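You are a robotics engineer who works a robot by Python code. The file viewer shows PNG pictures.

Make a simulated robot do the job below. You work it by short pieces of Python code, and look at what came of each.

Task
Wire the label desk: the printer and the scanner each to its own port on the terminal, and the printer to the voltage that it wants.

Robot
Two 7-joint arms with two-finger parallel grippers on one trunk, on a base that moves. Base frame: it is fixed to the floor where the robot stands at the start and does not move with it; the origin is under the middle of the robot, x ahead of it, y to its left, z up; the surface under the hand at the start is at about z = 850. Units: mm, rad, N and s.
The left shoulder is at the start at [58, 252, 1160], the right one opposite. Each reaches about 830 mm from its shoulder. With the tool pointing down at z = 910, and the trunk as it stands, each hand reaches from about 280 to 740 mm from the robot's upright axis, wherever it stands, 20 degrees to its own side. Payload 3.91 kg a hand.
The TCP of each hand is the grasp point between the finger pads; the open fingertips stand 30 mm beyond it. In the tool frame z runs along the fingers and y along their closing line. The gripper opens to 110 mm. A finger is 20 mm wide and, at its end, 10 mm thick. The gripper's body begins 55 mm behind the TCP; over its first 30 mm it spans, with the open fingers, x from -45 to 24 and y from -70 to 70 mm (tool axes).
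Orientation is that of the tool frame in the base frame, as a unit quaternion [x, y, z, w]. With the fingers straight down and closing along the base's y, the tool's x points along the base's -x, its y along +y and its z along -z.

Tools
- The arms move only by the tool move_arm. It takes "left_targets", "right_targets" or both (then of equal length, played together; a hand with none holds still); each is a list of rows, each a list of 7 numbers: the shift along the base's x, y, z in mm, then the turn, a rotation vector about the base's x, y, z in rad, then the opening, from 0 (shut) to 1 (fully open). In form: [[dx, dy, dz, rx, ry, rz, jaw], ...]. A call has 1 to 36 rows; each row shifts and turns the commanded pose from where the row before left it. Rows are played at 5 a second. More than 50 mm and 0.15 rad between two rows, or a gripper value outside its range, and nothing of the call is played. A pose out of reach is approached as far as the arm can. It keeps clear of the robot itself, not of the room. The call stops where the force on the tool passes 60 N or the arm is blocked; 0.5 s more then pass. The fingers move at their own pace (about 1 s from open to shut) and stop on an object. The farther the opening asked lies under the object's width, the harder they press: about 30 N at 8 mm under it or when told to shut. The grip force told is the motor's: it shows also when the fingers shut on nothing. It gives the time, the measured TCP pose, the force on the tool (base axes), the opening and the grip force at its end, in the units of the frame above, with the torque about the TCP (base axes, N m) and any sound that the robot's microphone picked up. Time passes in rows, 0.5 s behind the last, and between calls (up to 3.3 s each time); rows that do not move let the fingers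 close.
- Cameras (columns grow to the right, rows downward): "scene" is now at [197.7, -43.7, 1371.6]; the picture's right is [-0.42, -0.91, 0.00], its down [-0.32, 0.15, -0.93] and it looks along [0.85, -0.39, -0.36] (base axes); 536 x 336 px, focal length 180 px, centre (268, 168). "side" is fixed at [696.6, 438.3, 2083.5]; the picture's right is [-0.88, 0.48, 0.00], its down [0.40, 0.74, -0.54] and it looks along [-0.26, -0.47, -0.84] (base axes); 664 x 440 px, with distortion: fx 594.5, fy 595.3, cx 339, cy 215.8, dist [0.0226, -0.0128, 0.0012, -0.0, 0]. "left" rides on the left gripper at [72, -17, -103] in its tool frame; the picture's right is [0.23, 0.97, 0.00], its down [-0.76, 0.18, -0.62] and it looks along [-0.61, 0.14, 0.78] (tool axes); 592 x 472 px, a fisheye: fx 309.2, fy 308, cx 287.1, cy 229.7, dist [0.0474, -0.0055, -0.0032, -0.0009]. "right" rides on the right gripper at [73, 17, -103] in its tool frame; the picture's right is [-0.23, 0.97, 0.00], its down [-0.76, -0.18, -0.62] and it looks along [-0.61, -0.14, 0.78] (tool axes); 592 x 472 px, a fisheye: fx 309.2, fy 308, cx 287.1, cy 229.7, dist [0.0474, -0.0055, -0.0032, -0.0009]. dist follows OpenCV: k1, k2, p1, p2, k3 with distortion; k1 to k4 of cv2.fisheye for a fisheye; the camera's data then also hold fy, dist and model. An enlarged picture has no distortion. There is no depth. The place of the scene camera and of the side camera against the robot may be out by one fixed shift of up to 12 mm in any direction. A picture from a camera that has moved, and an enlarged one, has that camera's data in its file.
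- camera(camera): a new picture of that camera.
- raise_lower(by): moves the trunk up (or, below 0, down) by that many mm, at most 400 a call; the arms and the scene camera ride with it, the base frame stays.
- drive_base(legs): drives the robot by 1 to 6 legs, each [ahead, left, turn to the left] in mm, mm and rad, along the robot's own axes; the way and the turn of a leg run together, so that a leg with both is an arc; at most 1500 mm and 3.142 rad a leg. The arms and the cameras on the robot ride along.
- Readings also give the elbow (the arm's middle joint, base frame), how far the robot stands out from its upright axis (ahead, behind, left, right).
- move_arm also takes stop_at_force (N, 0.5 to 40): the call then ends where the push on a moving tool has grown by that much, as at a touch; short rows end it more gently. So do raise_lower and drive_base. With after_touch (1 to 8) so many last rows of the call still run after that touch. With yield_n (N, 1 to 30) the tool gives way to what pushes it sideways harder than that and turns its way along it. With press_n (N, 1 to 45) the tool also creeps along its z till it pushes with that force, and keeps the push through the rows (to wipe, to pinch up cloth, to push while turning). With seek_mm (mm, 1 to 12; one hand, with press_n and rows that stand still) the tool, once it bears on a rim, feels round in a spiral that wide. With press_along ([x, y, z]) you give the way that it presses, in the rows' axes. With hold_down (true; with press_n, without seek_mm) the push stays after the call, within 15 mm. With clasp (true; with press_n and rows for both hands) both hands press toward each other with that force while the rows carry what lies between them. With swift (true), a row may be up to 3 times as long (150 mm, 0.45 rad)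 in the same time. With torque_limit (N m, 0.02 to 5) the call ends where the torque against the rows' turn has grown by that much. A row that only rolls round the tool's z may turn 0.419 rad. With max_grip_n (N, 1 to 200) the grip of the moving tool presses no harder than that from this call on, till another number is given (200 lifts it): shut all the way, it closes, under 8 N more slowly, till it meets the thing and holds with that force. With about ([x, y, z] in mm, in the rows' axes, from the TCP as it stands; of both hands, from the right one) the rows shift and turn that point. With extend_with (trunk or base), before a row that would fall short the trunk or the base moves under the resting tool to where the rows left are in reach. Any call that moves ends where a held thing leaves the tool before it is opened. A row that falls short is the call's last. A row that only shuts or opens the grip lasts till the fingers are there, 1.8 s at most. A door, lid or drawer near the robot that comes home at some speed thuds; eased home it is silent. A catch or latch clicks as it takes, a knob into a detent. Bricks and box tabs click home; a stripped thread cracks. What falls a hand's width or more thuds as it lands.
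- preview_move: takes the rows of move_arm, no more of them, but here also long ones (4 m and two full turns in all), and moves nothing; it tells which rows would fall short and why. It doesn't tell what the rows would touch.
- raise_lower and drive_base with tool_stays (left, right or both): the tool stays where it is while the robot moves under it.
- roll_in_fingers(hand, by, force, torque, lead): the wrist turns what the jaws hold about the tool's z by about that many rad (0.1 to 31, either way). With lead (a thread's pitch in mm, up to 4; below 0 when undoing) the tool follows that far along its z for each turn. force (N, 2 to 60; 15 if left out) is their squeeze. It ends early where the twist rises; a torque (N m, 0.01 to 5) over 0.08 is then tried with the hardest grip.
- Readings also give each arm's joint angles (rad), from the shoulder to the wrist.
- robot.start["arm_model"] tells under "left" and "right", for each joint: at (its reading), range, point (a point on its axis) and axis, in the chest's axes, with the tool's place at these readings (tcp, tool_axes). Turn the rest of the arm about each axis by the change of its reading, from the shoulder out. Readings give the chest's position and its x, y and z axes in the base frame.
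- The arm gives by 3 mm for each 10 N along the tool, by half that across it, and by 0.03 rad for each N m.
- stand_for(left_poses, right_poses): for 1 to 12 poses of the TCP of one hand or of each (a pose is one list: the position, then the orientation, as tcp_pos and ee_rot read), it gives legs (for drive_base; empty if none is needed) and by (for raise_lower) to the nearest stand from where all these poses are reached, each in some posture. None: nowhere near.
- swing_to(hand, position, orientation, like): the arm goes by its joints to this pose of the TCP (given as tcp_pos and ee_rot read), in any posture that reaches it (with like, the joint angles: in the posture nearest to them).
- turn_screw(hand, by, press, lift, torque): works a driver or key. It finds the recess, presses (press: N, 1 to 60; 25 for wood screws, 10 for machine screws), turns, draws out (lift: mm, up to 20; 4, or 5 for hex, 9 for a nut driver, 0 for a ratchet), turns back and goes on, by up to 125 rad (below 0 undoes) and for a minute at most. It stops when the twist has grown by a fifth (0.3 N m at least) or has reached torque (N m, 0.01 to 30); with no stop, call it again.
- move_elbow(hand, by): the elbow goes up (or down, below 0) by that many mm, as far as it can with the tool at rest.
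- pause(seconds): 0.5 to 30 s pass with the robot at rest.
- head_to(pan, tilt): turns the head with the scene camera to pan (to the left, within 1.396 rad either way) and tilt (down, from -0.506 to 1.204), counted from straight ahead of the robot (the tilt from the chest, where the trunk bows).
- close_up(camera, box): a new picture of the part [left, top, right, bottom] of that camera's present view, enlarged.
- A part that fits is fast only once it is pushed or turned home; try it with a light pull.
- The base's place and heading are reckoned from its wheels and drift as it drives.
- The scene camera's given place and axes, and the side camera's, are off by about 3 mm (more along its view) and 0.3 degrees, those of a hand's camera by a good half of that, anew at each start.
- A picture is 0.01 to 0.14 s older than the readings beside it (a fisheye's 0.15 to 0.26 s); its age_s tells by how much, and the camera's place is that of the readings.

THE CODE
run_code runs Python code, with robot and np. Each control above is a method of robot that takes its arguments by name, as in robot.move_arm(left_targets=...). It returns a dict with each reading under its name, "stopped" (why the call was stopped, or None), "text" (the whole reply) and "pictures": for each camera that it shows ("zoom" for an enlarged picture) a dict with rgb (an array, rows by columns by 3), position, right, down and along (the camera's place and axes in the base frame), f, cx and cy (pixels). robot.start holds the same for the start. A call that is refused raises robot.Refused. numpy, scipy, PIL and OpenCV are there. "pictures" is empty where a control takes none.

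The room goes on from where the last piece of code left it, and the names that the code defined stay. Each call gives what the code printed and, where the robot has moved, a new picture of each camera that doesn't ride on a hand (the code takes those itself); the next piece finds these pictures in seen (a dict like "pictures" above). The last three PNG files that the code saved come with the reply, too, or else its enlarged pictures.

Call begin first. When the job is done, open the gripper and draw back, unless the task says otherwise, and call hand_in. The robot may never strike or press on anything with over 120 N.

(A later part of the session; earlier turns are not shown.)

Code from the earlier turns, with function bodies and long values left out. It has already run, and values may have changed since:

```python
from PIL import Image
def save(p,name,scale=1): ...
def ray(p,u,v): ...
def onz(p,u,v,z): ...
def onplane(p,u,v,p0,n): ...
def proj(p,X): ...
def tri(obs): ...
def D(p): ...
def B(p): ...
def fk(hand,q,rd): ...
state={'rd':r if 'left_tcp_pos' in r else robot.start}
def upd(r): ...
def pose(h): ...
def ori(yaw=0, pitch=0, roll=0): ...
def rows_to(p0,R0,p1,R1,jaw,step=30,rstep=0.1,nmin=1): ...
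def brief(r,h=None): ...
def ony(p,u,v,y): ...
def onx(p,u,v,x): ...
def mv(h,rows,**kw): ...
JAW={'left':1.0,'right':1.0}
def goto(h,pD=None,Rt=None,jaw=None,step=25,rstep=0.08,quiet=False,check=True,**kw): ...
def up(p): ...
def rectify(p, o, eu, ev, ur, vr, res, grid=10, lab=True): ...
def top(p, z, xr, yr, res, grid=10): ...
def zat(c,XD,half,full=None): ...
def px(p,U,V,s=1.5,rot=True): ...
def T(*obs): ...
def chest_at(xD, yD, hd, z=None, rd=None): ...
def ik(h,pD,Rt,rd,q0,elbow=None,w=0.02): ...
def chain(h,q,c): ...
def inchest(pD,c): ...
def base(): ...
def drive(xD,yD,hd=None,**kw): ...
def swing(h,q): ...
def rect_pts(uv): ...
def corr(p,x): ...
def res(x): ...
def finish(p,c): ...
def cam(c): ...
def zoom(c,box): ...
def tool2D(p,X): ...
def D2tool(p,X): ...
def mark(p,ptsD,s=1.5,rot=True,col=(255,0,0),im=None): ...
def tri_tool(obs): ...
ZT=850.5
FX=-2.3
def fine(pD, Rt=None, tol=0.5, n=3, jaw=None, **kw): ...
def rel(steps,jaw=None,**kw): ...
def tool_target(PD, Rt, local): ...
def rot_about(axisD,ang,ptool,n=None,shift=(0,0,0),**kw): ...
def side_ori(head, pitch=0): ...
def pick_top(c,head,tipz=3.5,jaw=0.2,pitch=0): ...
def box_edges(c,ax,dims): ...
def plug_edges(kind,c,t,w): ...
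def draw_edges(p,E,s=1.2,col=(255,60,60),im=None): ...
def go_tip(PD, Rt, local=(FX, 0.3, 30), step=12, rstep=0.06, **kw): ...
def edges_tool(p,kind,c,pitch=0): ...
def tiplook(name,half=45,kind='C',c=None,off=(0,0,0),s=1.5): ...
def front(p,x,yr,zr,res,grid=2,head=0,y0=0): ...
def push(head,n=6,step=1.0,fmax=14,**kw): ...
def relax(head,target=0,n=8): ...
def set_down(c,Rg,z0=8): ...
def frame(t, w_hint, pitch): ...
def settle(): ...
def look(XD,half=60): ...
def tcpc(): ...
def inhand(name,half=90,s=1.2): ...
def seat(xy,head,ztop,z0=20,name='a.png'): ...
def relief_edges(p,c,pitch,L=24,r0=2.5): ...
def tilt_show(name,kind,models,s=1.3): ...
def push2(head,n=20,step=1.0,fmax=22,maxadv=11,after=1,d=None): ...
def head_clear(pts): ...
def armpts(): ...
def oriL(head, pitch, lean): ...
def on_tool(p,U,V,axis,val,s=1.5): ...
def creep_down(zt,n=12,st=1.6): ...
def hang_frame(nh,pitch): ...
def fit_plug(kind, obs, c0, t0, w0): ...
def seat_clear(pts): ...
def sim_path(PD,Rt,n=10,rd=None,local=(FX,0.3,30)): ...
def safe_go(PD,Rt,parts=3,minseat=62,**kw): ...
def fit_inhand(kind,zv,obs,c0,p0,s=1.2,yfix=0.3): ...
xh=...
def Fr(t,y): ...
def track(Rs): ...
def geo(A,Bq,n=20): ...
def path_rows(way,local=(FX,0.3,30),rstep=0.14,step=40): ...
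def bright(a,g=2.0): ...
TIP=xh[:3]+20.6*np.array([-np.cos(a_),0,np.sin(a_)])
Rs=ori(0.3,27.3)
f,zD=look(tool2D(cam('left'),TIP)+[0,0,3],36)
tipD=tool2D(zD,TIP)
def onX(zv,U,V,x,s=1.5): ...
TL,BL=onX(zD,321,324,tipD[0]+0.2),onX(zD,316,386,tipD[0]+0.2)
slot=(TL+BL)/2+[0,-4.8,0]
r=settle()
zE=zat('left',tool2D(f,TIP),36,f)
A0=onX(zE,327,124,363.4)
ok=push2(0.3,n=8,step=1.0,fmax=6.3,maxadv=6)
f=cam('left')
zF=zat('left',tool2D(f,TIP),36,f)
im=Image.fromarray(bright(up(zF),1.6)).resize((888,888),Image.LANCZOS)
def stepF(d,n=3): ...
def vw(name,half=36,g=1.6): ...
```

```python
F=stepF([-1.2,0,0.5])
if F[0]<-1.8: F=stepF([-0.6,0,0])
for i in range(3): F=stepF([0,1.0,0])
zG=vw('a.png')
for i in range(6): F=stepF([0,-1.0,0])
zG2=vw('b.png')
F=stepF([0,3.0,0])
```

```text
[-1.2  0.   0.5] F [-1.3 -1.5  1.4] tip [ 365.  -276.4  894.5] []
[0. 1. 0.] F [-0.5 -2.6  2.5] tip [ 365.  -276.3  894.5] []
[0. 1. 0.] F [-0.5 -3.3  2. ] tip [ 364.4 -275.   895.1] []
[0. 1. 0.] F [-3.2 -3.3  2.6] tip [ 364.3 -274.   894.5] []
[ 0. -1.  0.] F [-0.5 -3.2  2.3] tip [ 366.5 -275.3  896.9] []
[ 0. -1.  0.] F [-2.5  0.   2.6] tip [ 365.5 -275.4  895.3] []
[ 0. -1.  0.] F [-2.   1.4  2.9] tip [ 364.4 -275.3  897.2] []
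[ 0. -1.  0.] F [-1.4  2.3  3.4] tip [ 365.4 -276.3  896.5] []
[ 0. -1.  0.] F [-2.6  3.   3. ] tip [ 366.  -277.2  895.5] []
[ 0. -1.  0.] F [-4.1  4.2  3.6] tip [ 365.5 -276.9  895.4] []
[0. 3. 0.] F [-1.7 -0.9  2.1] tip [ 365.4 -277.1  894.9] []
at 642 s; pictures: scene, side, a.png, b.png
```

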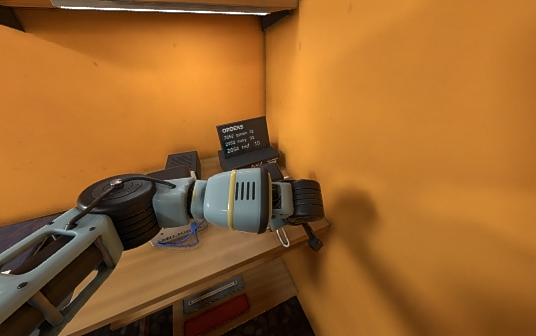

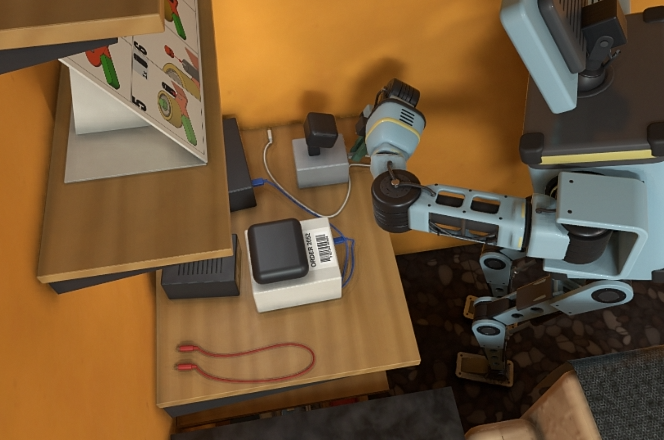

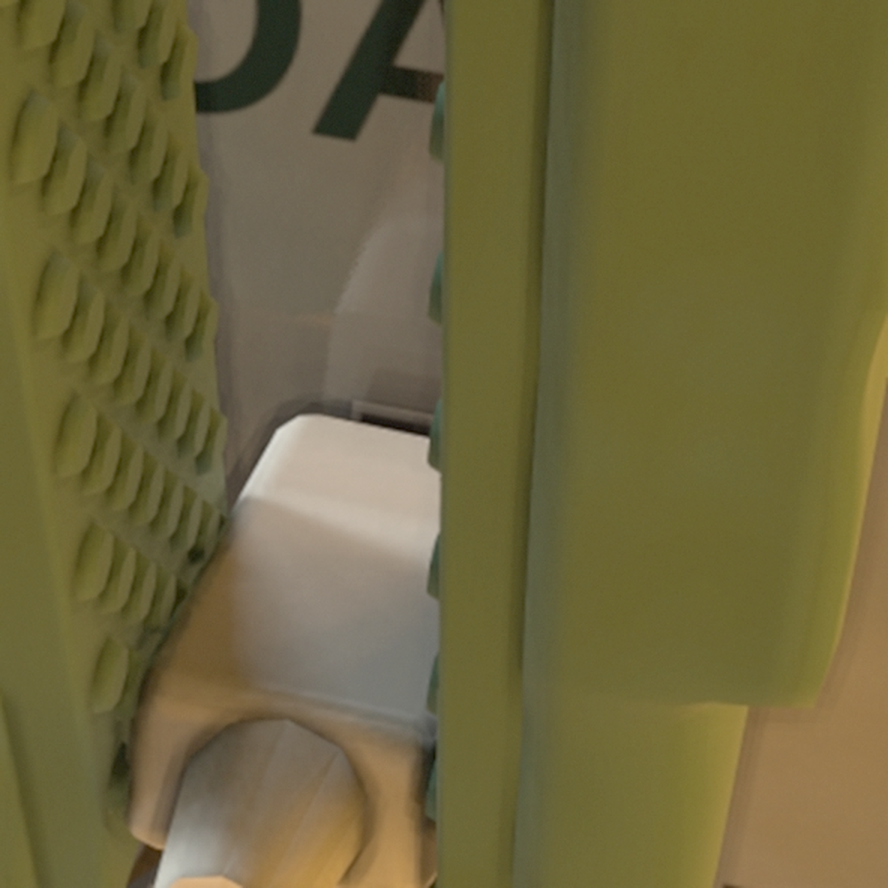

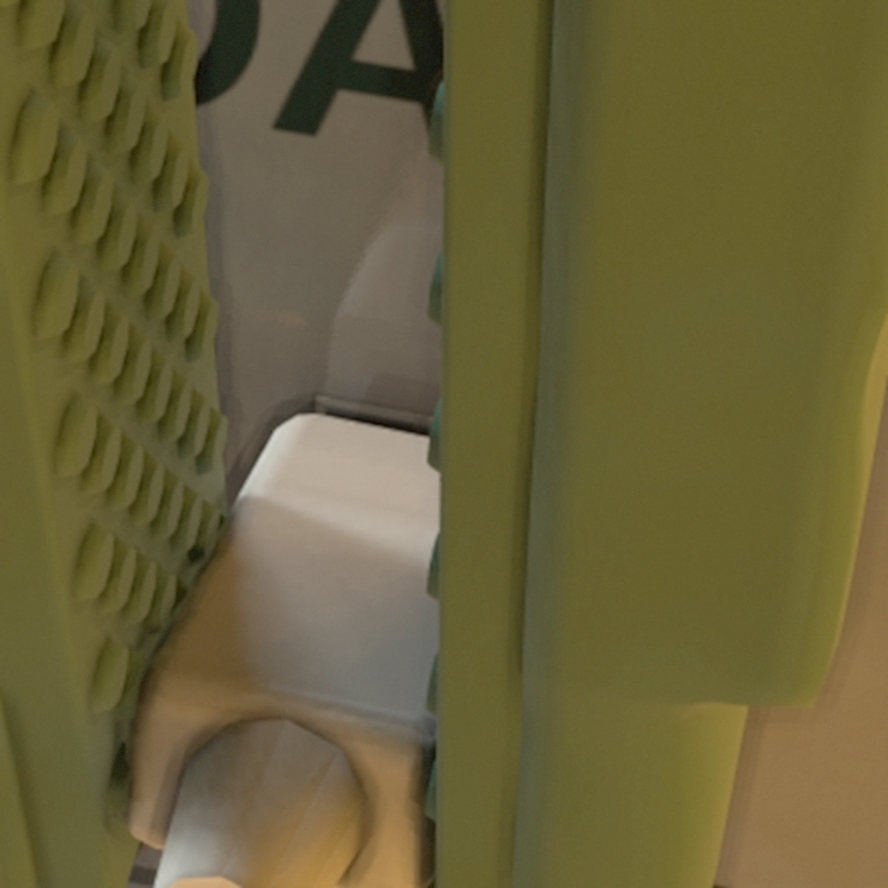

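```python
stepF([0,-0.3,0.3])
r=rel([[16,0.08,0],[0,0,0],[-2,0,0],[0,0,0],[0,0,0]]); brief(r,'left'); print(tool2D(cam('left'),TIP))
zH=vw('a.png',45)
```

```text
[ 0.  -0.3  0.3] F [-2.6 -1.7  2.7] tip [ 364.4 -276.7  896.1] []
left tcpD [ 338.75 -275.63  916.7 ] F_D [-3.05  1.18  1.2 ] gap 12.9 gf 30.1 elbowD [ 309.82   26.49 1116.8 ] q [1.826, 0.054, -1.646, 1.504, 0.974, -1.614, 1.869]
  | left joints allow a turn about the tool's z of: [5.061, -1.92]
  | stops so far: 2
[ 378.72 -276.42  893.93]
at 644 s; pictures: scene, side, a.png
```

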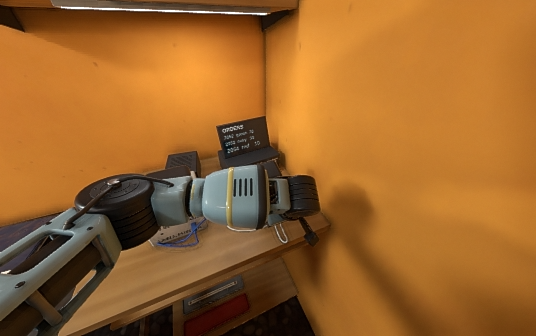

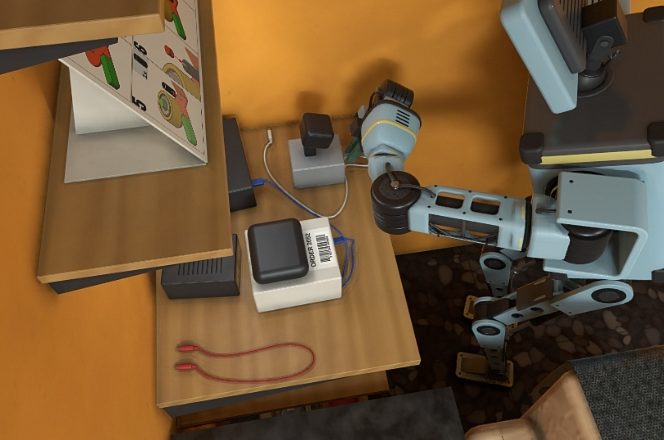

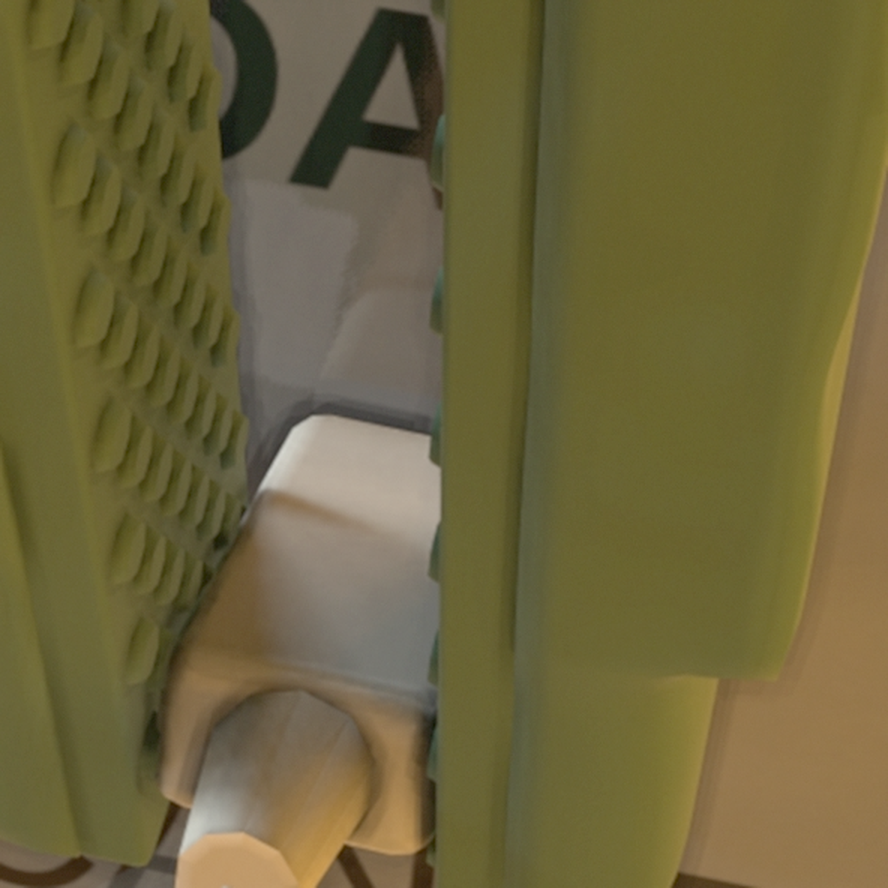

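```python
import cv2
f=cam('left'); u_,v_=proj(f,B(tool2D(f,TIP)))[0]; BOX=[round(u_)-50,round(v_)-58,round(u_)+50,round(v_)+42]; print(BOX)
def snap_():
    z=zoom('left',BOX); return z,cv2.cvtColor(bright(up(z),1.6),cv2.COLOR_RGB2GRAY).astype(np.float32)
z0,g0=snap_(); save(bright(up(z0),1.6),'a.png',1.2); print(g0.shape)
```

```text
[235, 151, 335, 251]
(592, 592)
at 644 s; pictures: a.png
```

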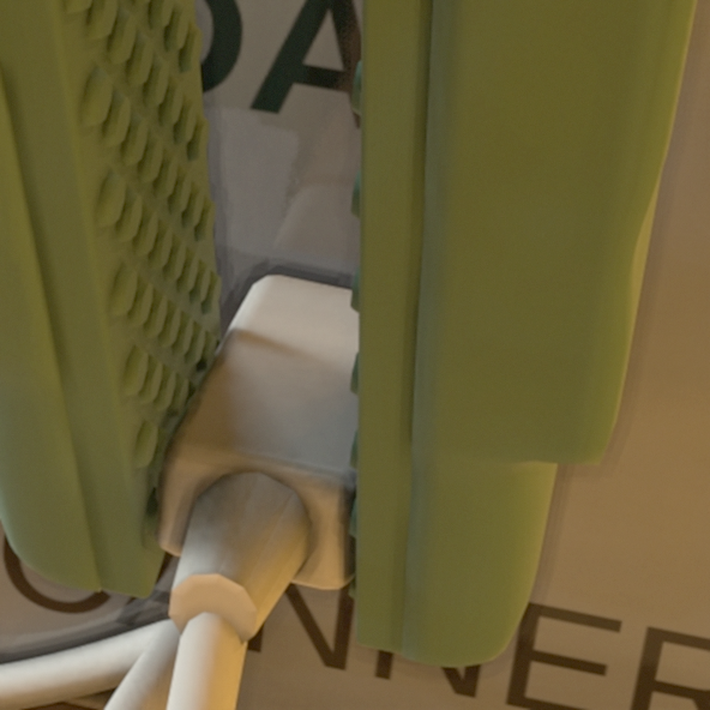

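```python
PATCH={'A':(205,25,288,102),'E':(428,508,528,575),'relief':(140,395,255,510),'front':(205,220,285,262)}
def trk(g,g0,PATCH,m=45):
    out={}
    for k,(x0,y0,x1,y1) in PATCH.items():
        t=g0[y0:y1,x0:x1]; X0,Y0=max(0,x0-m),max(0,y0-m); S=g[Y0:min(592,y1+m),X0:min(592,x1+m)]
        c=cv2.matchTemplate(S,t,cv2.TM_CCOEFF_NORMED); _,mx,_,(i,j)=cv2.minMaxLoc(c)
        def sub(a,b,c_): d=a-2*b+c_; return 0 if abs(d)<1e-9 else 0.5*(a-c_)/d
        di=sub(*c[j,i-1:i+2]) if 0<i<c.shape[1]-1 else 0; dj=sub(*c[j-1:j+2,i]) if 0<j<c.shape[0]-1 else 0
        out[k]=(round(float(X0+i+di-x0),1),round(float(Y0+j+dj-y0),1),round(mx,2))
    return out
def stepT(d,n=3):
    r=rel([list(np.array(d,float)/2)]*2+[[0,0,0]]*n); F=D(r['left_mean force']); z,g=snap_(); t=trk(g,g0,PATCH)
    ex=[l for l in r['text'].split('\n') if 'heard' in l or 'stopped' in l]
    print(np.round(d,1),'F',F.round(1),'x',tool2D(z,TIP).round(1),t,ex); return F,t,ex,z
F,t,ex,z=stepT([-0.5,0,0])
for i in range(6):
    F,t,ex,z=stepT([0,0,-0.8])
    if F[2]>5.5 or abs(t['relief'][1])>6: break
save(bright(up(z),1.6),'a.png',1.2)
```

```text
[-0.5  0.   0. ] F [-2.4  1.3  2.5] x [ 378.7 -276.4  893.9] {'A': (-0.2, -0.5, 0.99), 'E': (0.2, 0.6, 0.99), 'relief': (0.0, 0.1, 1.0), 'front': (0.0, -0.0, 1.0)} []
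[ 0.   0.  -0.8] F [-2.5  0.6  5. ] x [ 378.7 -276.4  893.9] {'A': (0.1, -1.0, 1.0), 'E': (-0.1, 0.9, 1.0), 'relief': (-0.1, 0.1, 1.0), 'front': (-0.0, -0.1, 1.0)} []
[ 0.   0.  -0.8] F [-2.   2.6  5.2] x [ 378.7 -276.4  893.9] {'A': (-0.6, -1.1, 0.99), 'E': (0.0, 1.0, 1.0), 'relief': (-0.1, 0.0, 1.0), 'front': (-0.2, -0.2, 1.0)} []
[ 0.   0.  -0.8] F [-2.1  3.   7.2] x [ 378.7 -276.4  893.9] {'A': (-0.8, -2.6, 0.99), 'E': (-0.5, 0.5, 0.99), 'relief': (0.1, 0.3, 1.0), 'front': (-0.4, -0.9, 1.0)} []
at 649 s; pictures: scene, side, a.png
```

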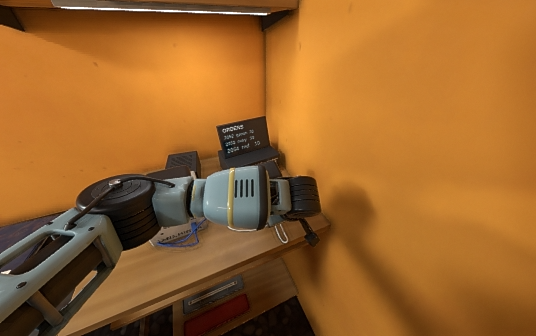

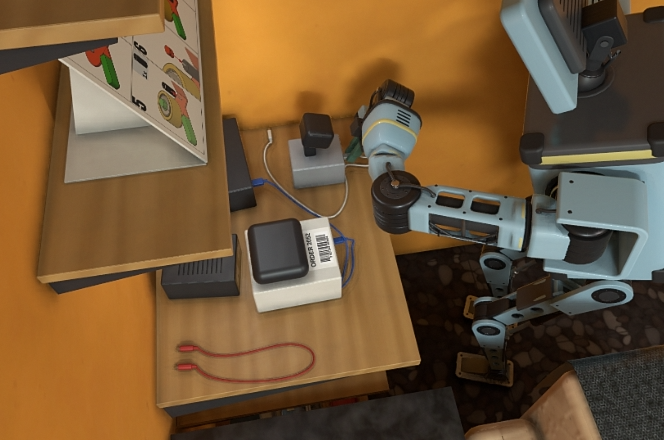

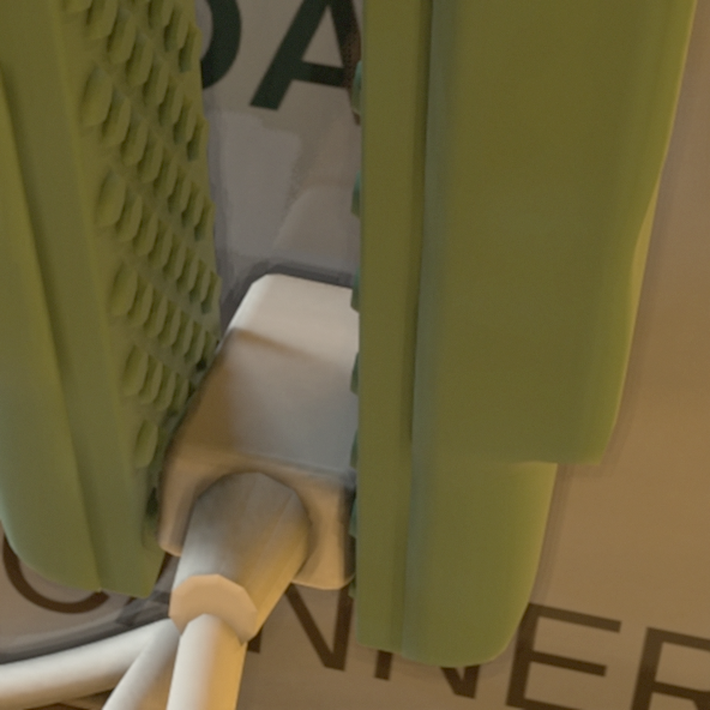

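```python
F,t,ex,z=stepT([0,1.0,0])
x_start=tool2D(z,TIP)[0]
for i in range(10):
    F,t,ex,z=stepT([1.2,float(np.clip(F[1]*0.3,-0.6,0.6)),float(np.clip((F[2]-7)*0.2,-0.4,0.4))])
    if any('snap' in l for l in ex) or F[0]<-20 or abs(t['relief'][1])>12 or tool2D(z,TIP)[0]-x_start>8: break
save(bright(up(z),1.6),'a.png',1.2)
```

```text
[0. 1. 0.] F [-2.3  1.7  7.2] x [ 378.7 -276.4  893.9] {'A': (-0.4, -2.9, 0.99), 'E': (-0.6, 0.1, 0.99), 'relief': (0.1, 0.4, 1.0), 'front': (-0.4, -1.1, 1.0)} []
[1.2 0.5 0. ] F [-2.8 -2.9  4.1] x [ 378.7 -276.4  893.9] {'A': (0.9, -2.1, 1.0), 'E': (-0.8, -0.6, 0.99), 'relief': (0.2, 0.5, 0.99), 'front': (-0.0, -1.0, 1.0)} []
[ 1.2 -0.6 -0.4] F [-6.3 -0.7  6.5] x [ 378.7 -276.4  893.9] {'A': (0.5, -2.4, 0.99), 'E': (-0.3, -0.9, 1.0), 'relief': (0.2, 0.4, 1.0), 'front': (0.0, -1.1, 1.0)} []
[ 1.2 -0.2 -0.1] F [-7.2  1.   7.6] x [ 378.7 -276.4  893.9] {'A': (-0.7, -4.1, 1.0), 'E': (-0.4, -1.2, 0.99), 'relief': (0.0, 0.9, 0.99), 'front': (-0.2, -2.9, 1.0)} []
[1.2 0.3 0.1] F [-8.6  1.7  6.8] x [ 378.7 -276.4  893.9] {'A': (-4.7, -0.1, 0.98), 'E': (-2.3, 5.2, 0.99), 'relief': (-0.3, 1.4, 0.97), 'front': (-0.5, -3.1, 0.99)} ['heard: snap']
at 654 s; pictures: scene, side, a.png
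```

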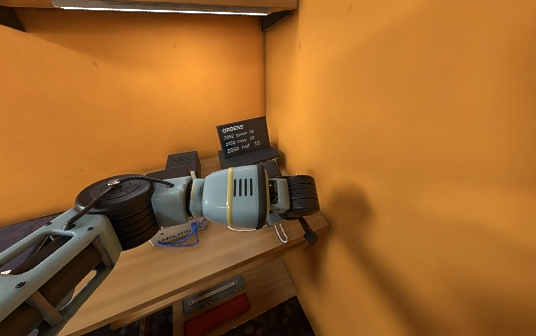

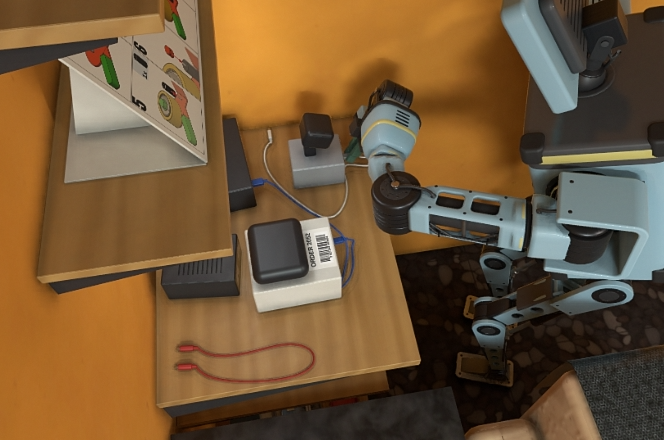

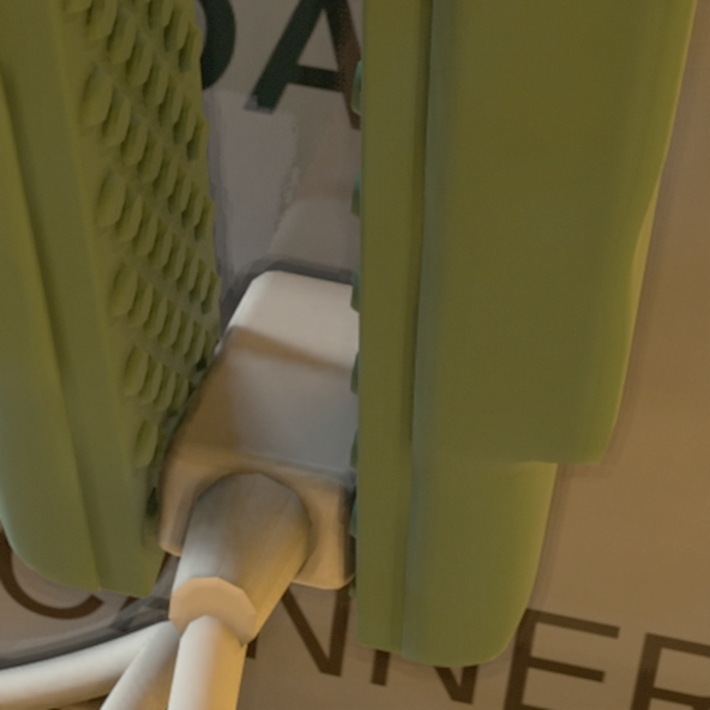

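```python
F,t,ex,z=stepT([0.8,0.2,0])
F,t,ex,z=stepT([-2,0,1.2]); F,t,ex,z=stepT([-1.5,0,0.8])
for i in range(8):
    F,t,ex,z=stepT([float(np.clip((F[0]-3.5)*0.4,-1.2,1.2)),float(np.clip(F[1]*0.25,-0.6,0.6)),float(np.clip(F[2]*0.25,-0.6,0.6))])
    if F[0]>3 or ex: break
for i in range(4):
    if np.linalg.norm(F)<1.5: break
    F,t,ex,z=stepT(np.clip(F*0.3,-1.2,1.2))
save(bright(up(z),1.6),'a.png',1.2)
```

```text
[0.8 0.2 0. ] F [-9.3  2.   6.3] x [ 378.7 -276.4  893.9] {'A': (-5.6, 1.0, 0.97), 'E': (-2.4, 6.7, 0.99), 'relief': (-0.2, 1.4, 0.96), 'front': (-0.5, -3.1, 0.99)} []
[-2.   0.   1.2] F [-6.1  1.   4.6] x [ 378.7 -276.4  893.9] {'A': (-5.5, 0.8, 0.97), 'E': (-2.6, 7.0, 0.99), 'relief': (-0.2, 1.5, 0.96), 'front': (-0.5, -3.2, 0.99)} []
[-1.5  0.   0.8] F [-2.7 -1.3  2.5] x [ 378.7 -276.4  893.9] {'A': (-4.8, 1.0, 0.97), 'E': (-3.0, 7.3, 0.99), 'relief': (-0.3, 1.6, 0.95), 'front': (-0.4, -3.4, 0.99)} []
[-1.2 -0.3  0.6] F [-0.1 -0.3  2.7] x [ 378.7 -276.4  893.9] {'A': (-4.9, 0.6, 0.97), 'E': (-2.8, 7.7, 0.99), 'relief': (-0.2, 1.4, 0.95), 'front': (-0.4, -3.4, 0.99)} []
[-1.2 -0.1  0.6] F [ 1.5 -2.   0.5] x [ 378.7 -276.4  893.9] {'A': (-4.5, 1.0, 0.97), 'E': (-2.7, 7.7, 0.99), 'relief': (-0.2, 1.5, 0.95), 'front': (-0.3, -3.4, 0.99)} []
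[-0.8 -0.5  0.1] F [ 4.5 -1.1  0.7] x [ 378.7 -276.4  893.9] {'A': (-4.6, 0.6, 0.97), 'E': (-2.7, 8.0, 0.99), 'relief': (-0.2, 1.4, 0.95), 'front': (-0.2, -3.4, 0.99)} []
[ 1.2 -0.3  0.2] F [ 0.8  1.5 -1.8] x [ 378.7 -276.4  893.9] {'A': (-5.4, 1.3, 0.96), 'E': (-2.1, 7.2, 0.99), 'relief': (-0.7, 2.2, 0.96), 'front': (-0.4, -3.5, 0.99)} []
[ 0.3  0.4 -0.6] F [ 0.7  2.9 -0.4] x [ 378.7 -276.4  893.9] {'A': (-5.5, 1.2, 0.97), 'E': (-2.0, 7.5, 0.99), 'relief': (-0.7, 2.1, 0.96), 'front': (-0.5, -3.5, 0.99)} []
[ 0.2  0.9 -0.1] F [ 2.  -0.3  2.1] x [ 378.7 -276.4  893.9] {'A': (-4.2, 0.3, 0.98), 'E': (-2.6, 7.7, 0.99), 'relief': (-0.2, 1.3, 0.95), 'front': (-0.3, -3.4, 0.99)} []
[ 0.6 -0.1  0.6] F [0.8 0.2 0.6] x [ 378.7 -276.4  893.9] {'A': (-4.7, 1.0, 0.97), 'E': (-2.4, 7.2, 0.99), 'relief': (-0.3, 1.2, 0.96), 'front': (-0.3, -3.4, 0.99)} []
at 665 s; pictures: scene, side, a.png
```

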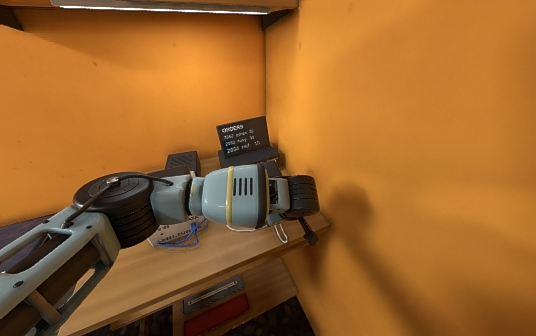

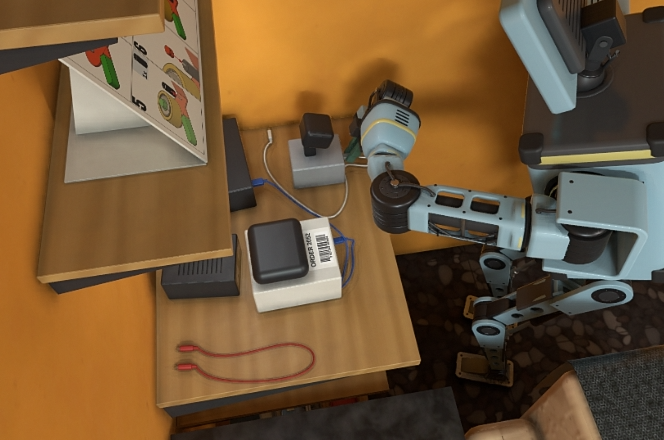

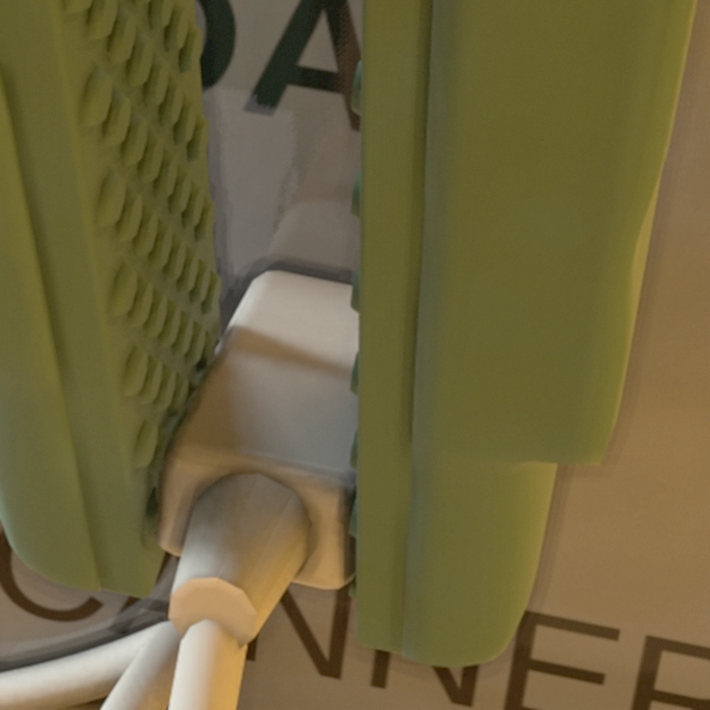

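```python
rel([[0,0,0]],jaw=0.2); r=rel([[0,0,0]],jaw=0.3)
zt=D(pose('left')[1].apply([0,0,1]))
r=rel([list(-zt*8+np.array([-1,0,0]))]*6); brief(r,'left')
r=safe_go([290,-200,935],ori(-25,27),2)
f,z=look([365,-276,896],60); save(bright(up(z),1.4),'a.png',1.2); save(up(f),'b.png',1.3)
```

```text
left tcpD [ 312.37 -275.47  960.3 ] F_D [-0.82  0.25  0.6 ] gap 32.8 gf 0.0 elbowD [ 311.36   21.09 1137.3 ] q [1.887, 0.045, -1.595, 1.602, 1.035, -1.714, 1.925]
  | left joints allow a turn about the tool's z of: [5.061, -1.222]
  | stops so far: 2
 part 1 elbow [ 329.   67. 1144.] seat 346 head 180 []
 part 2 elbow [ 340.  115. 1147.] seat 340 head 212 []
at 671 s; pictures: scene, side, a.png, b.png
```

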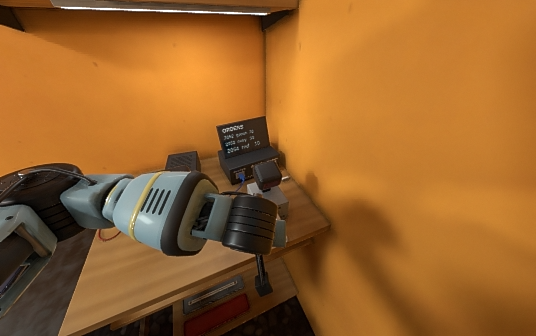

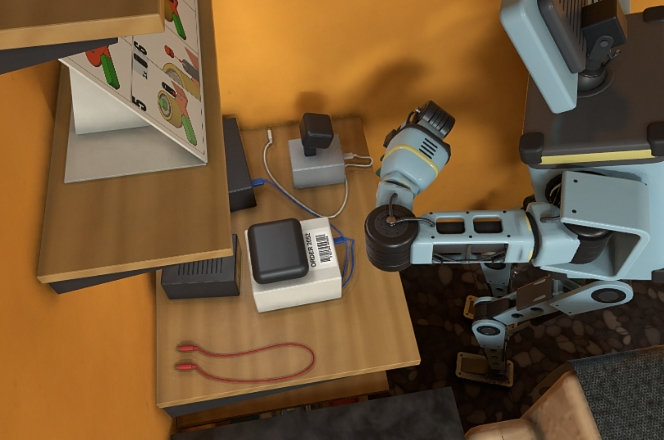

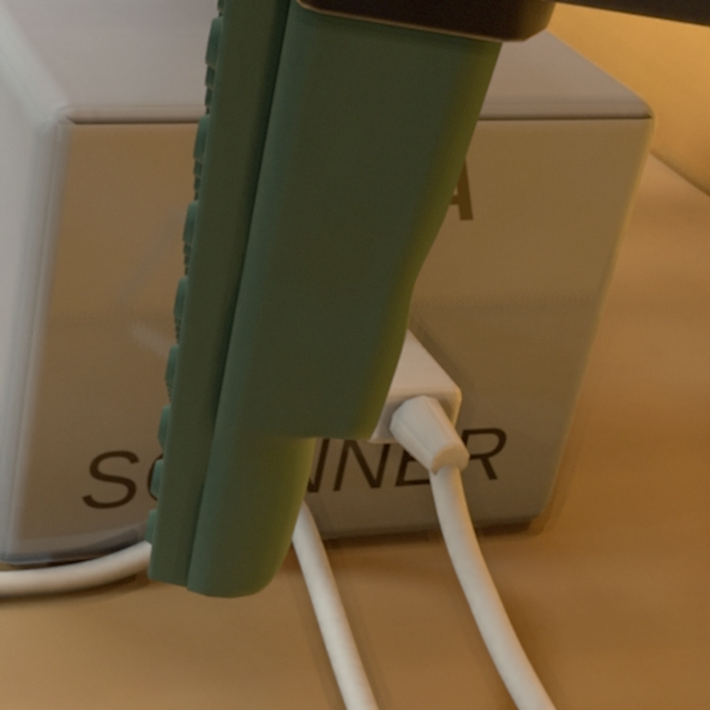

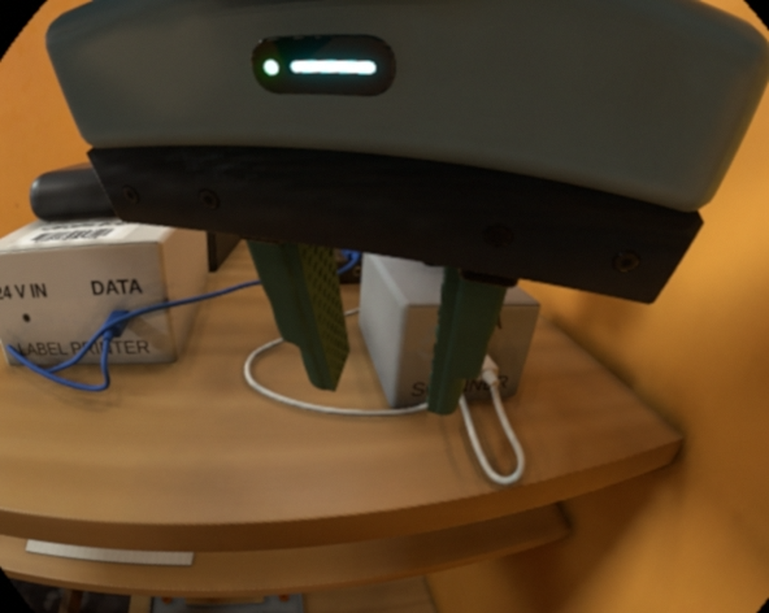

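```python
s=cam('side'); zs=zat('side',[530,-330,855],70,s); save(zs,'a.png',1.5)
q0=np.array(state['rd']['left_joint angles']); print(q0)
for b in [(23,-38,-42),(23,-38,-30),(-20,-40,-35)]:
  for PD,Rt in [([545,-399,853],oriL(-80,10,16)),([545,-330,980],oriL(-80,10,16)),([590,-381,892],ori(6.5,0))]:
    q,e,pts=ik('left',tool_target(PD,Rt,[FX,0.3,30]),Rt,chest_at(*b),q0,elbow=np.array([420,30,1150.])); print(b,PD,np.round(q,2),round(e,1),pts[3].round(),pts[5].round(),head_clear(pts))
```

```text
[ 1.9   0.35 -1.63  2.1   1.   -1.6   1.71]
(23, -38, -42) [545, -399, 853] [ 1.85  0.23 -1.71  0.86  1.88 -1.25 -0.08] 0.0 [ 507.  -71. 1126.] [ 597. -359. 1063.] 123
(23, -38, -42) [545, -330, 980] [ 1.79  0.49 -1.19  1.31  1.59 -1.64  0.16] 0.0 [ 545.    7. 1127.] [ 597. -290. 1190.] 190
(23, -38, -42) [590, -381, 892] [ 1.86  0.18 -1.54  0.81  1.49 -1.5   1.48] 0.0 [ 497.  -88. 1136.] [ 588. -382. 1112.] 125
(23, -38, -30) [545, -399, 853] [ 1.78 -0.28 -1.46  0.19  1.68 -1.37 -0.41] 12.4 [ 399. -106. 1116.] [ 587. -346. 1065.] 66
(23, -38, -30) [545, -330, 980] [ 1.86  0.12 -1.24  0.94  1.56 -1.65 -0.04] 0.0 [ 489.   -5. 1142.] [ 597. -290. 1190.] 177
(23, -38, -30) [590, -381, 892] [ 1.86 -0.32 -1.45  0.19  1.39 -1.44  1.15] 16.4 [ 393. -115. 1142.] [ 574. -363. 1113.] 87
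(-20, -40, -35) [545, -399, 853] [ 1.81 -0.15 -1.62  0.19  1.86 -1.36 -0.46] 14.9 [ 385. -114. 1117.] [ 584. -344. 1065.] 60
(-20, -40, -35) [545, -330, 980] [ 1.88  0.24 -1.28  0.89  1.62 -1.64 -0.11] 0.0 [ 468.  -13. 1151.] [ 597. -290. 1190.] 173
(-20, -40, -35) [590, -381, 892] [ 1.87 -0.18 -1.49  0.19  1.44 -1.43  1.1 ] 18.2 [ 379. -123. 1142.] [ 572. -362. 1113.] 83
at 671 s; pictures: a.png
```

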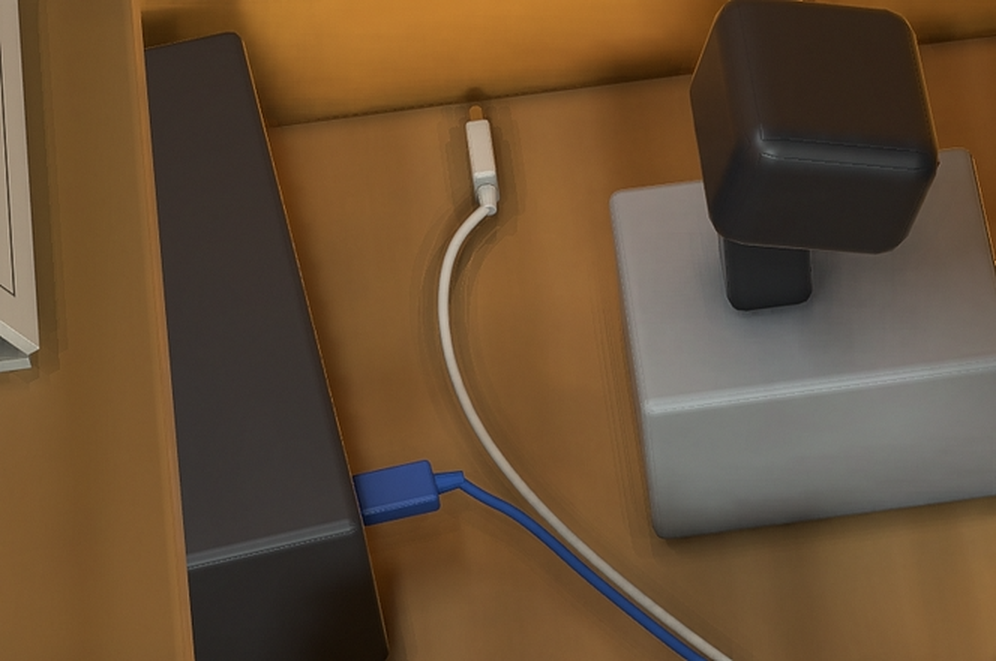

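```python
r=safe_go([330,-110,1095],ori(-45,5),3,step=20); print(r['left_joint angles'],armpts().round())
r=drive(23,-38,-42); print(armpts().round()); print(tool2D(cam('left'),[FX,0.3,30]))
```

```text
part 1 elbow [ 344.  154. 1181.] seat 343 head 226 []
 part 2 elbow [ 342.  186. 1204.] seat 345 head 263 []
 part 3 elbow [ 337.  200. 1228.] seat 348 head 306 []
[2.145, 0.583, -1.339, 1.883, 1.742, -1.78, 0.942] [[ -17.   98. 1172.]
 [  10.  163. 1172.]
 [ 107.  182. 1186.]
 [ 337.  200. 1228.]
 [ 350.  103. 1261.]
 [ 316.  -96. 1315.]
 [ 320. -100. 1260.]]
base [ 22.3 -37.3 -42.4] stands [495.0, 280.0, 479.0, 336.0]
left tcpD [ 438.9  -248.32 1125.8 ] F_D [ 0.23 -0.66  0.2 ] gap 32.8 gf 0.0 elbowD [ 551.47   36.92 1227.3 ] q [2.143, 0.583, -1.339, 1.883, 1.74, -1.78, 0.944]
right tcpD [-122.3 -224.1  362.3] F_D [ 0.45 -0.38 -0.1 ] gap 21.5 gf 0.1 elbowD [-190.96 -197.08  853.2 ] q [-0.002, 0.052, -0.168, 0.625, -2.217, 0.047, -1.52]
  | stops so far: 2
[[ 184.   61. 1172.]
 [ 231.  113. 1172.]
 [ 329.   99. 1186.]
 [ 551.   37. 1227.]
 [ 531.  -58. 1260.]
 [ 432. -234. 1314.]
 [ 434. -238. 1259.]]
[ 438.42 -254.5  1096.2 ]
at 676 s; pictures: scene, side
```

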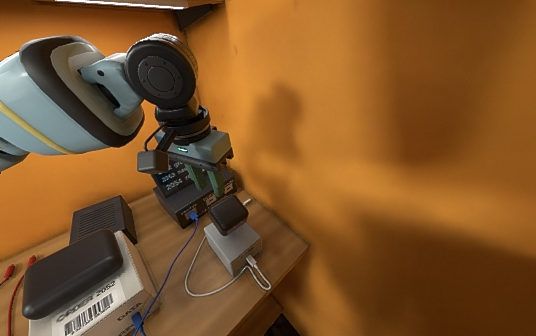

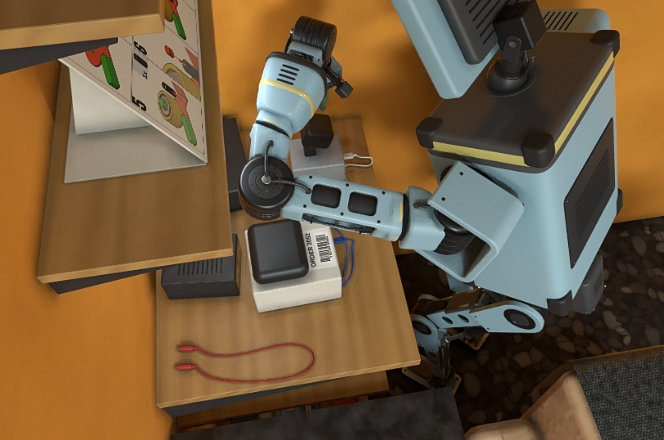

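```python
def head_clear(pts):
    lo=np.array([388,-315,985]);hi=np.array([475,-235,1052]); best=1e9
    for a,b in [(pts[1],pts[3]),(pts[3],pts[4]),(pts[4],pts[5])]:
        for s_ in np.linspace(0,1,20):
            p=a+(b-a)*s_; best=min(best,np.linalg.norm(p-np.clip(p,lo,hi)))
    return round(best)
Rk=oriL(-80,10,14)
JAW['left']=0.22
safe_go([545,-320,1070],Rk,2,step=20)
safe_go([546,-365,960],Rk,2,step=15)
f,zk1=look([542,-405,860],55); save(bright(up(zk1),1.3),'a.png',1.2); save(up(f),'b.png',1.3); print(D(f['position']),armpts().round())
```

```text
part 1 elbow [ 554.   36. 1204.] seat 429 head 236 []
 part 2 elbow [ 548.   13. 1194.] seat 430 head 235 []
 part 1 elbow [ 544.   -3. 1166.] seat 426 head 191 []
 part 2 elbow [ 533.  -25. 1143.] seat 423 head 151 []
[ 538.94 -274.74 1086.56] [[ 183.   62. 1172.]
 [ 231.  113. 1172.]
 [ 324.   80. 1162.]
 [ 533.  -25. 1143.]
 [ 572. -120. 1149.]
 [ 590. -327. 1171.]
 [ 578. -336. 1118.]]
at 682 s; pictures: scene, side, a.png, b.png
```

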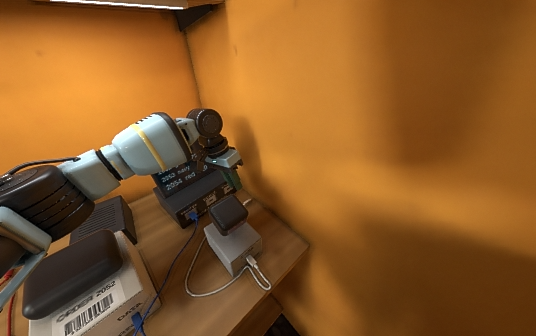

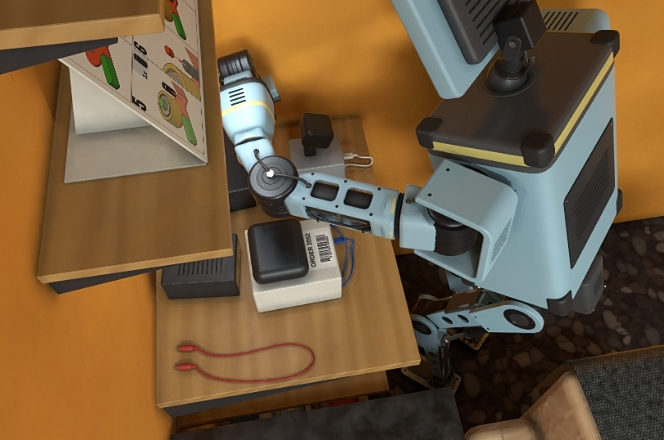

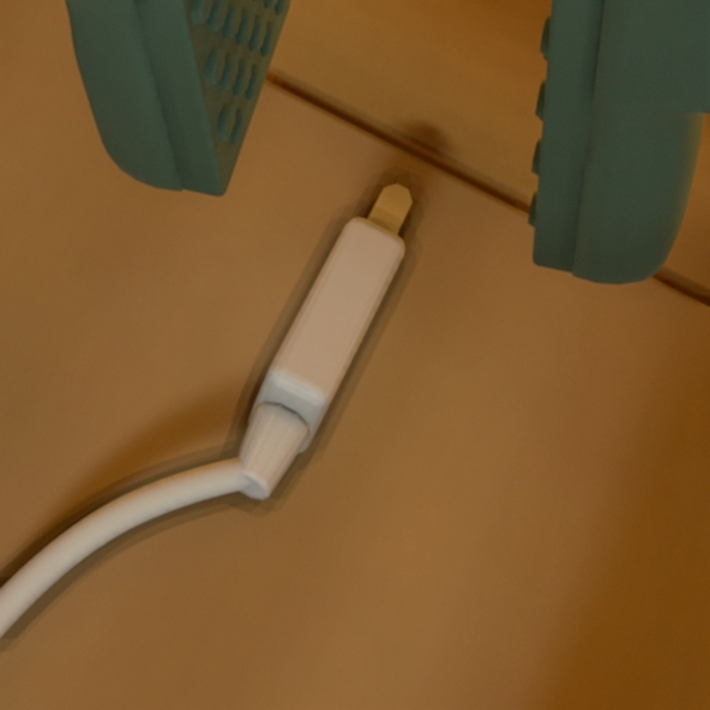

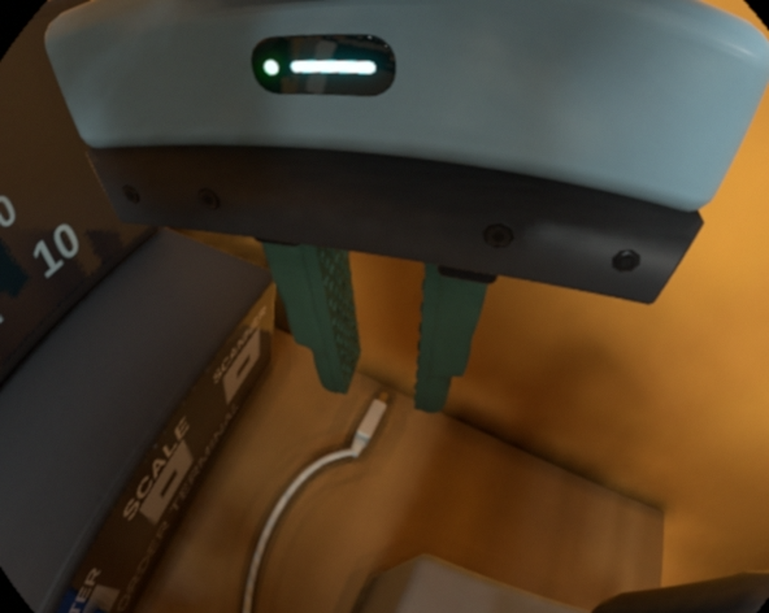

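```python
def onZ(zv,U,V,z,s=1.2):
    o,d=ray(*px(zv,U,V,s)); o=D(o); d=D(d); return o+d*(z-o[2])/d[2]
fr=onZ(zk1,378,228,ZT+18); re=onZ(zk1,299,382,ZT+18); print(fr,re,np.linalg.norm(fr-re),np.degrees(np.arctan2(*(fr-re)[1::-1])))
cA=(fr+re)/2; print('centre',cA,'wall',onZ(zk1,280,80,ZT),onZ(zk1,700,290,ZT))
print('scanner rear right top',onZ(f,422,556,941,1.3),'terminal front right top',onZ(f,275,283,930,1.3),'desk corner',onZ(f,662,512,ZT,1.3))
```

```text
[ 545.59 -415.27  868.5 ] [ 545.19 -389.12  868.5 ] 26.146599233545363 -89.11101731042139
centre [ 545.39 -402.2   868.5 ] wall [ 570.92 -442.49  850.5 ] [ 497.41 -444.42  850.5 ]
scanner rear right top [ 502.67 -316.1   941.  ] terminal front right top [ 623.99 -409.84  930.  ] desk corner [ 293.46 -444.04  850.5 ]
at 682 s; pictures: none, as the robot has not moved
```

```python
Rk=oriL(-87,12,3)
safe_go([545.4,-390,925],Rk,2,step=10,rstep=0.05)
go_tip([545.4,-397,885],Rk,step=5,stop_at_force=4)
f,zk2=look([545,-402,862],55); save(bright(up(zk2),1.3),'a.png',1.2); save(up(f),'b.png',1.3); print(tool2D(f,[FX,0.3,30]),D2tool(f,cA)); brief(state['rd'],'left')
```

```text
part 1 elbow [ 530.  -30. 1138.] seat 423 head 134 []
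 part 2 elbow [ 527.  -35. 1132.] seat 422 head 114 []
[ 546.22 -396.11  885.25] [-4.79  0.02 47.67]
left tcpD [ 547.89 -386.68  913.5 ] F_D [ 0.28  0.41 -0.2 ] gap 23.7 gf 0.1 elbowD [ 518.91  -41.77 1115.3 ] q [1.778, 0.33, -1.449, 1.159, 1.421, -1.342, 0.037]
  | stops so far: 2
at 687 s; pictures: scene, side, a.png, b.png
```

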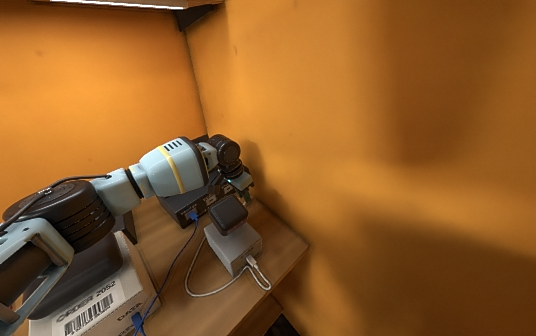

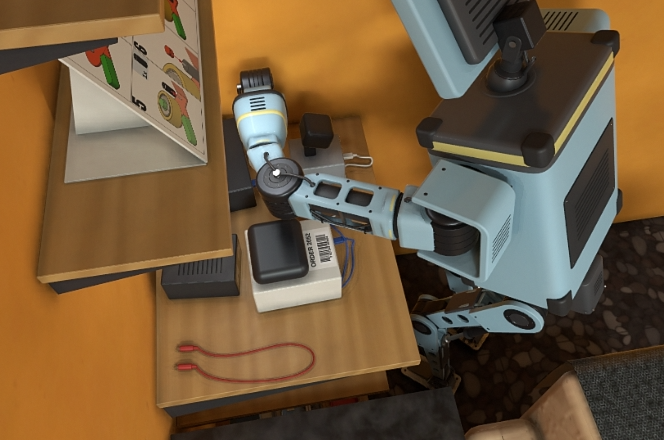

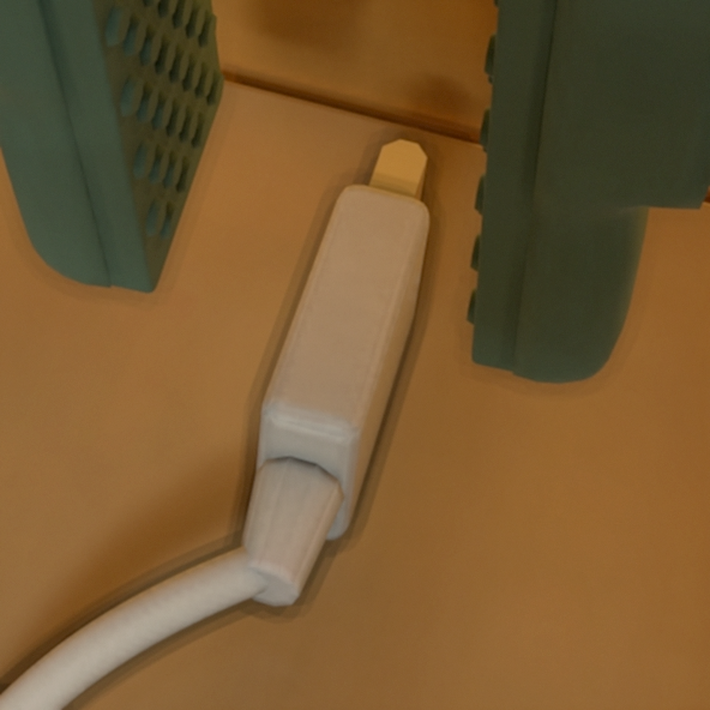

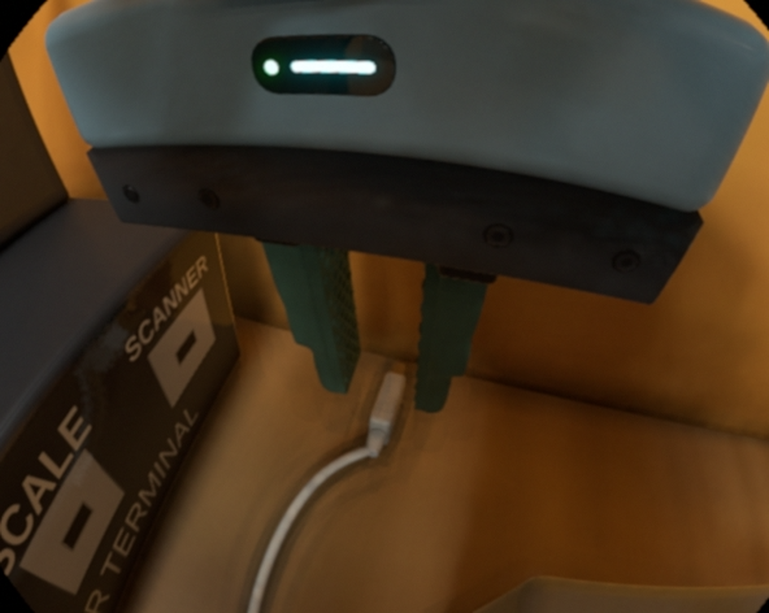

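```python
go_tip([545.0,-399.5,858],Rk,step=3,stop_at_force=3)
f=cam('left'); print(tool2D(f,[FX,0.3,30]))
r=rel([[0,0,0]],jaw=0.0); brief(r,'left')
r=rel([[0,2,6]]*5); brief(r,'left')
f,z=inhand('a.png',70); save(up(f),'b.png',1.3)
```

```text
[ 542.54 -400.42  860.02]
left tcpD [ 543.47 -391.68  887.7 ] F_D [-0.54  0.66  0.  ] gap 8.1 gf 29.5 elbowD [ 514.62  -46.83 1105.3 ] q [1.756, 0.305, -1.491, 1.119, 1.422, -1.285, 0.024]
  | left joints allow a turn about the tool's z of: [2.967, -2.967]
  | stops so far: 2
left tcpD [ 545.01 -382.59  919.3 ] F_D [ 0.32 -0.31 -0.2 ] gap 8.1 gf 30.6 elbowD [ 525.13  -33.09 1118.9 ] q [1.792, 0.354, -1.464, 1.201, 1.436, -1.34, 0.058]
  | left joints allow a turn about the tool's z of: [2.967, -2.967]
  | stops so far: 2
at 692 s; pictures: scene, side, a.png, b.png
```

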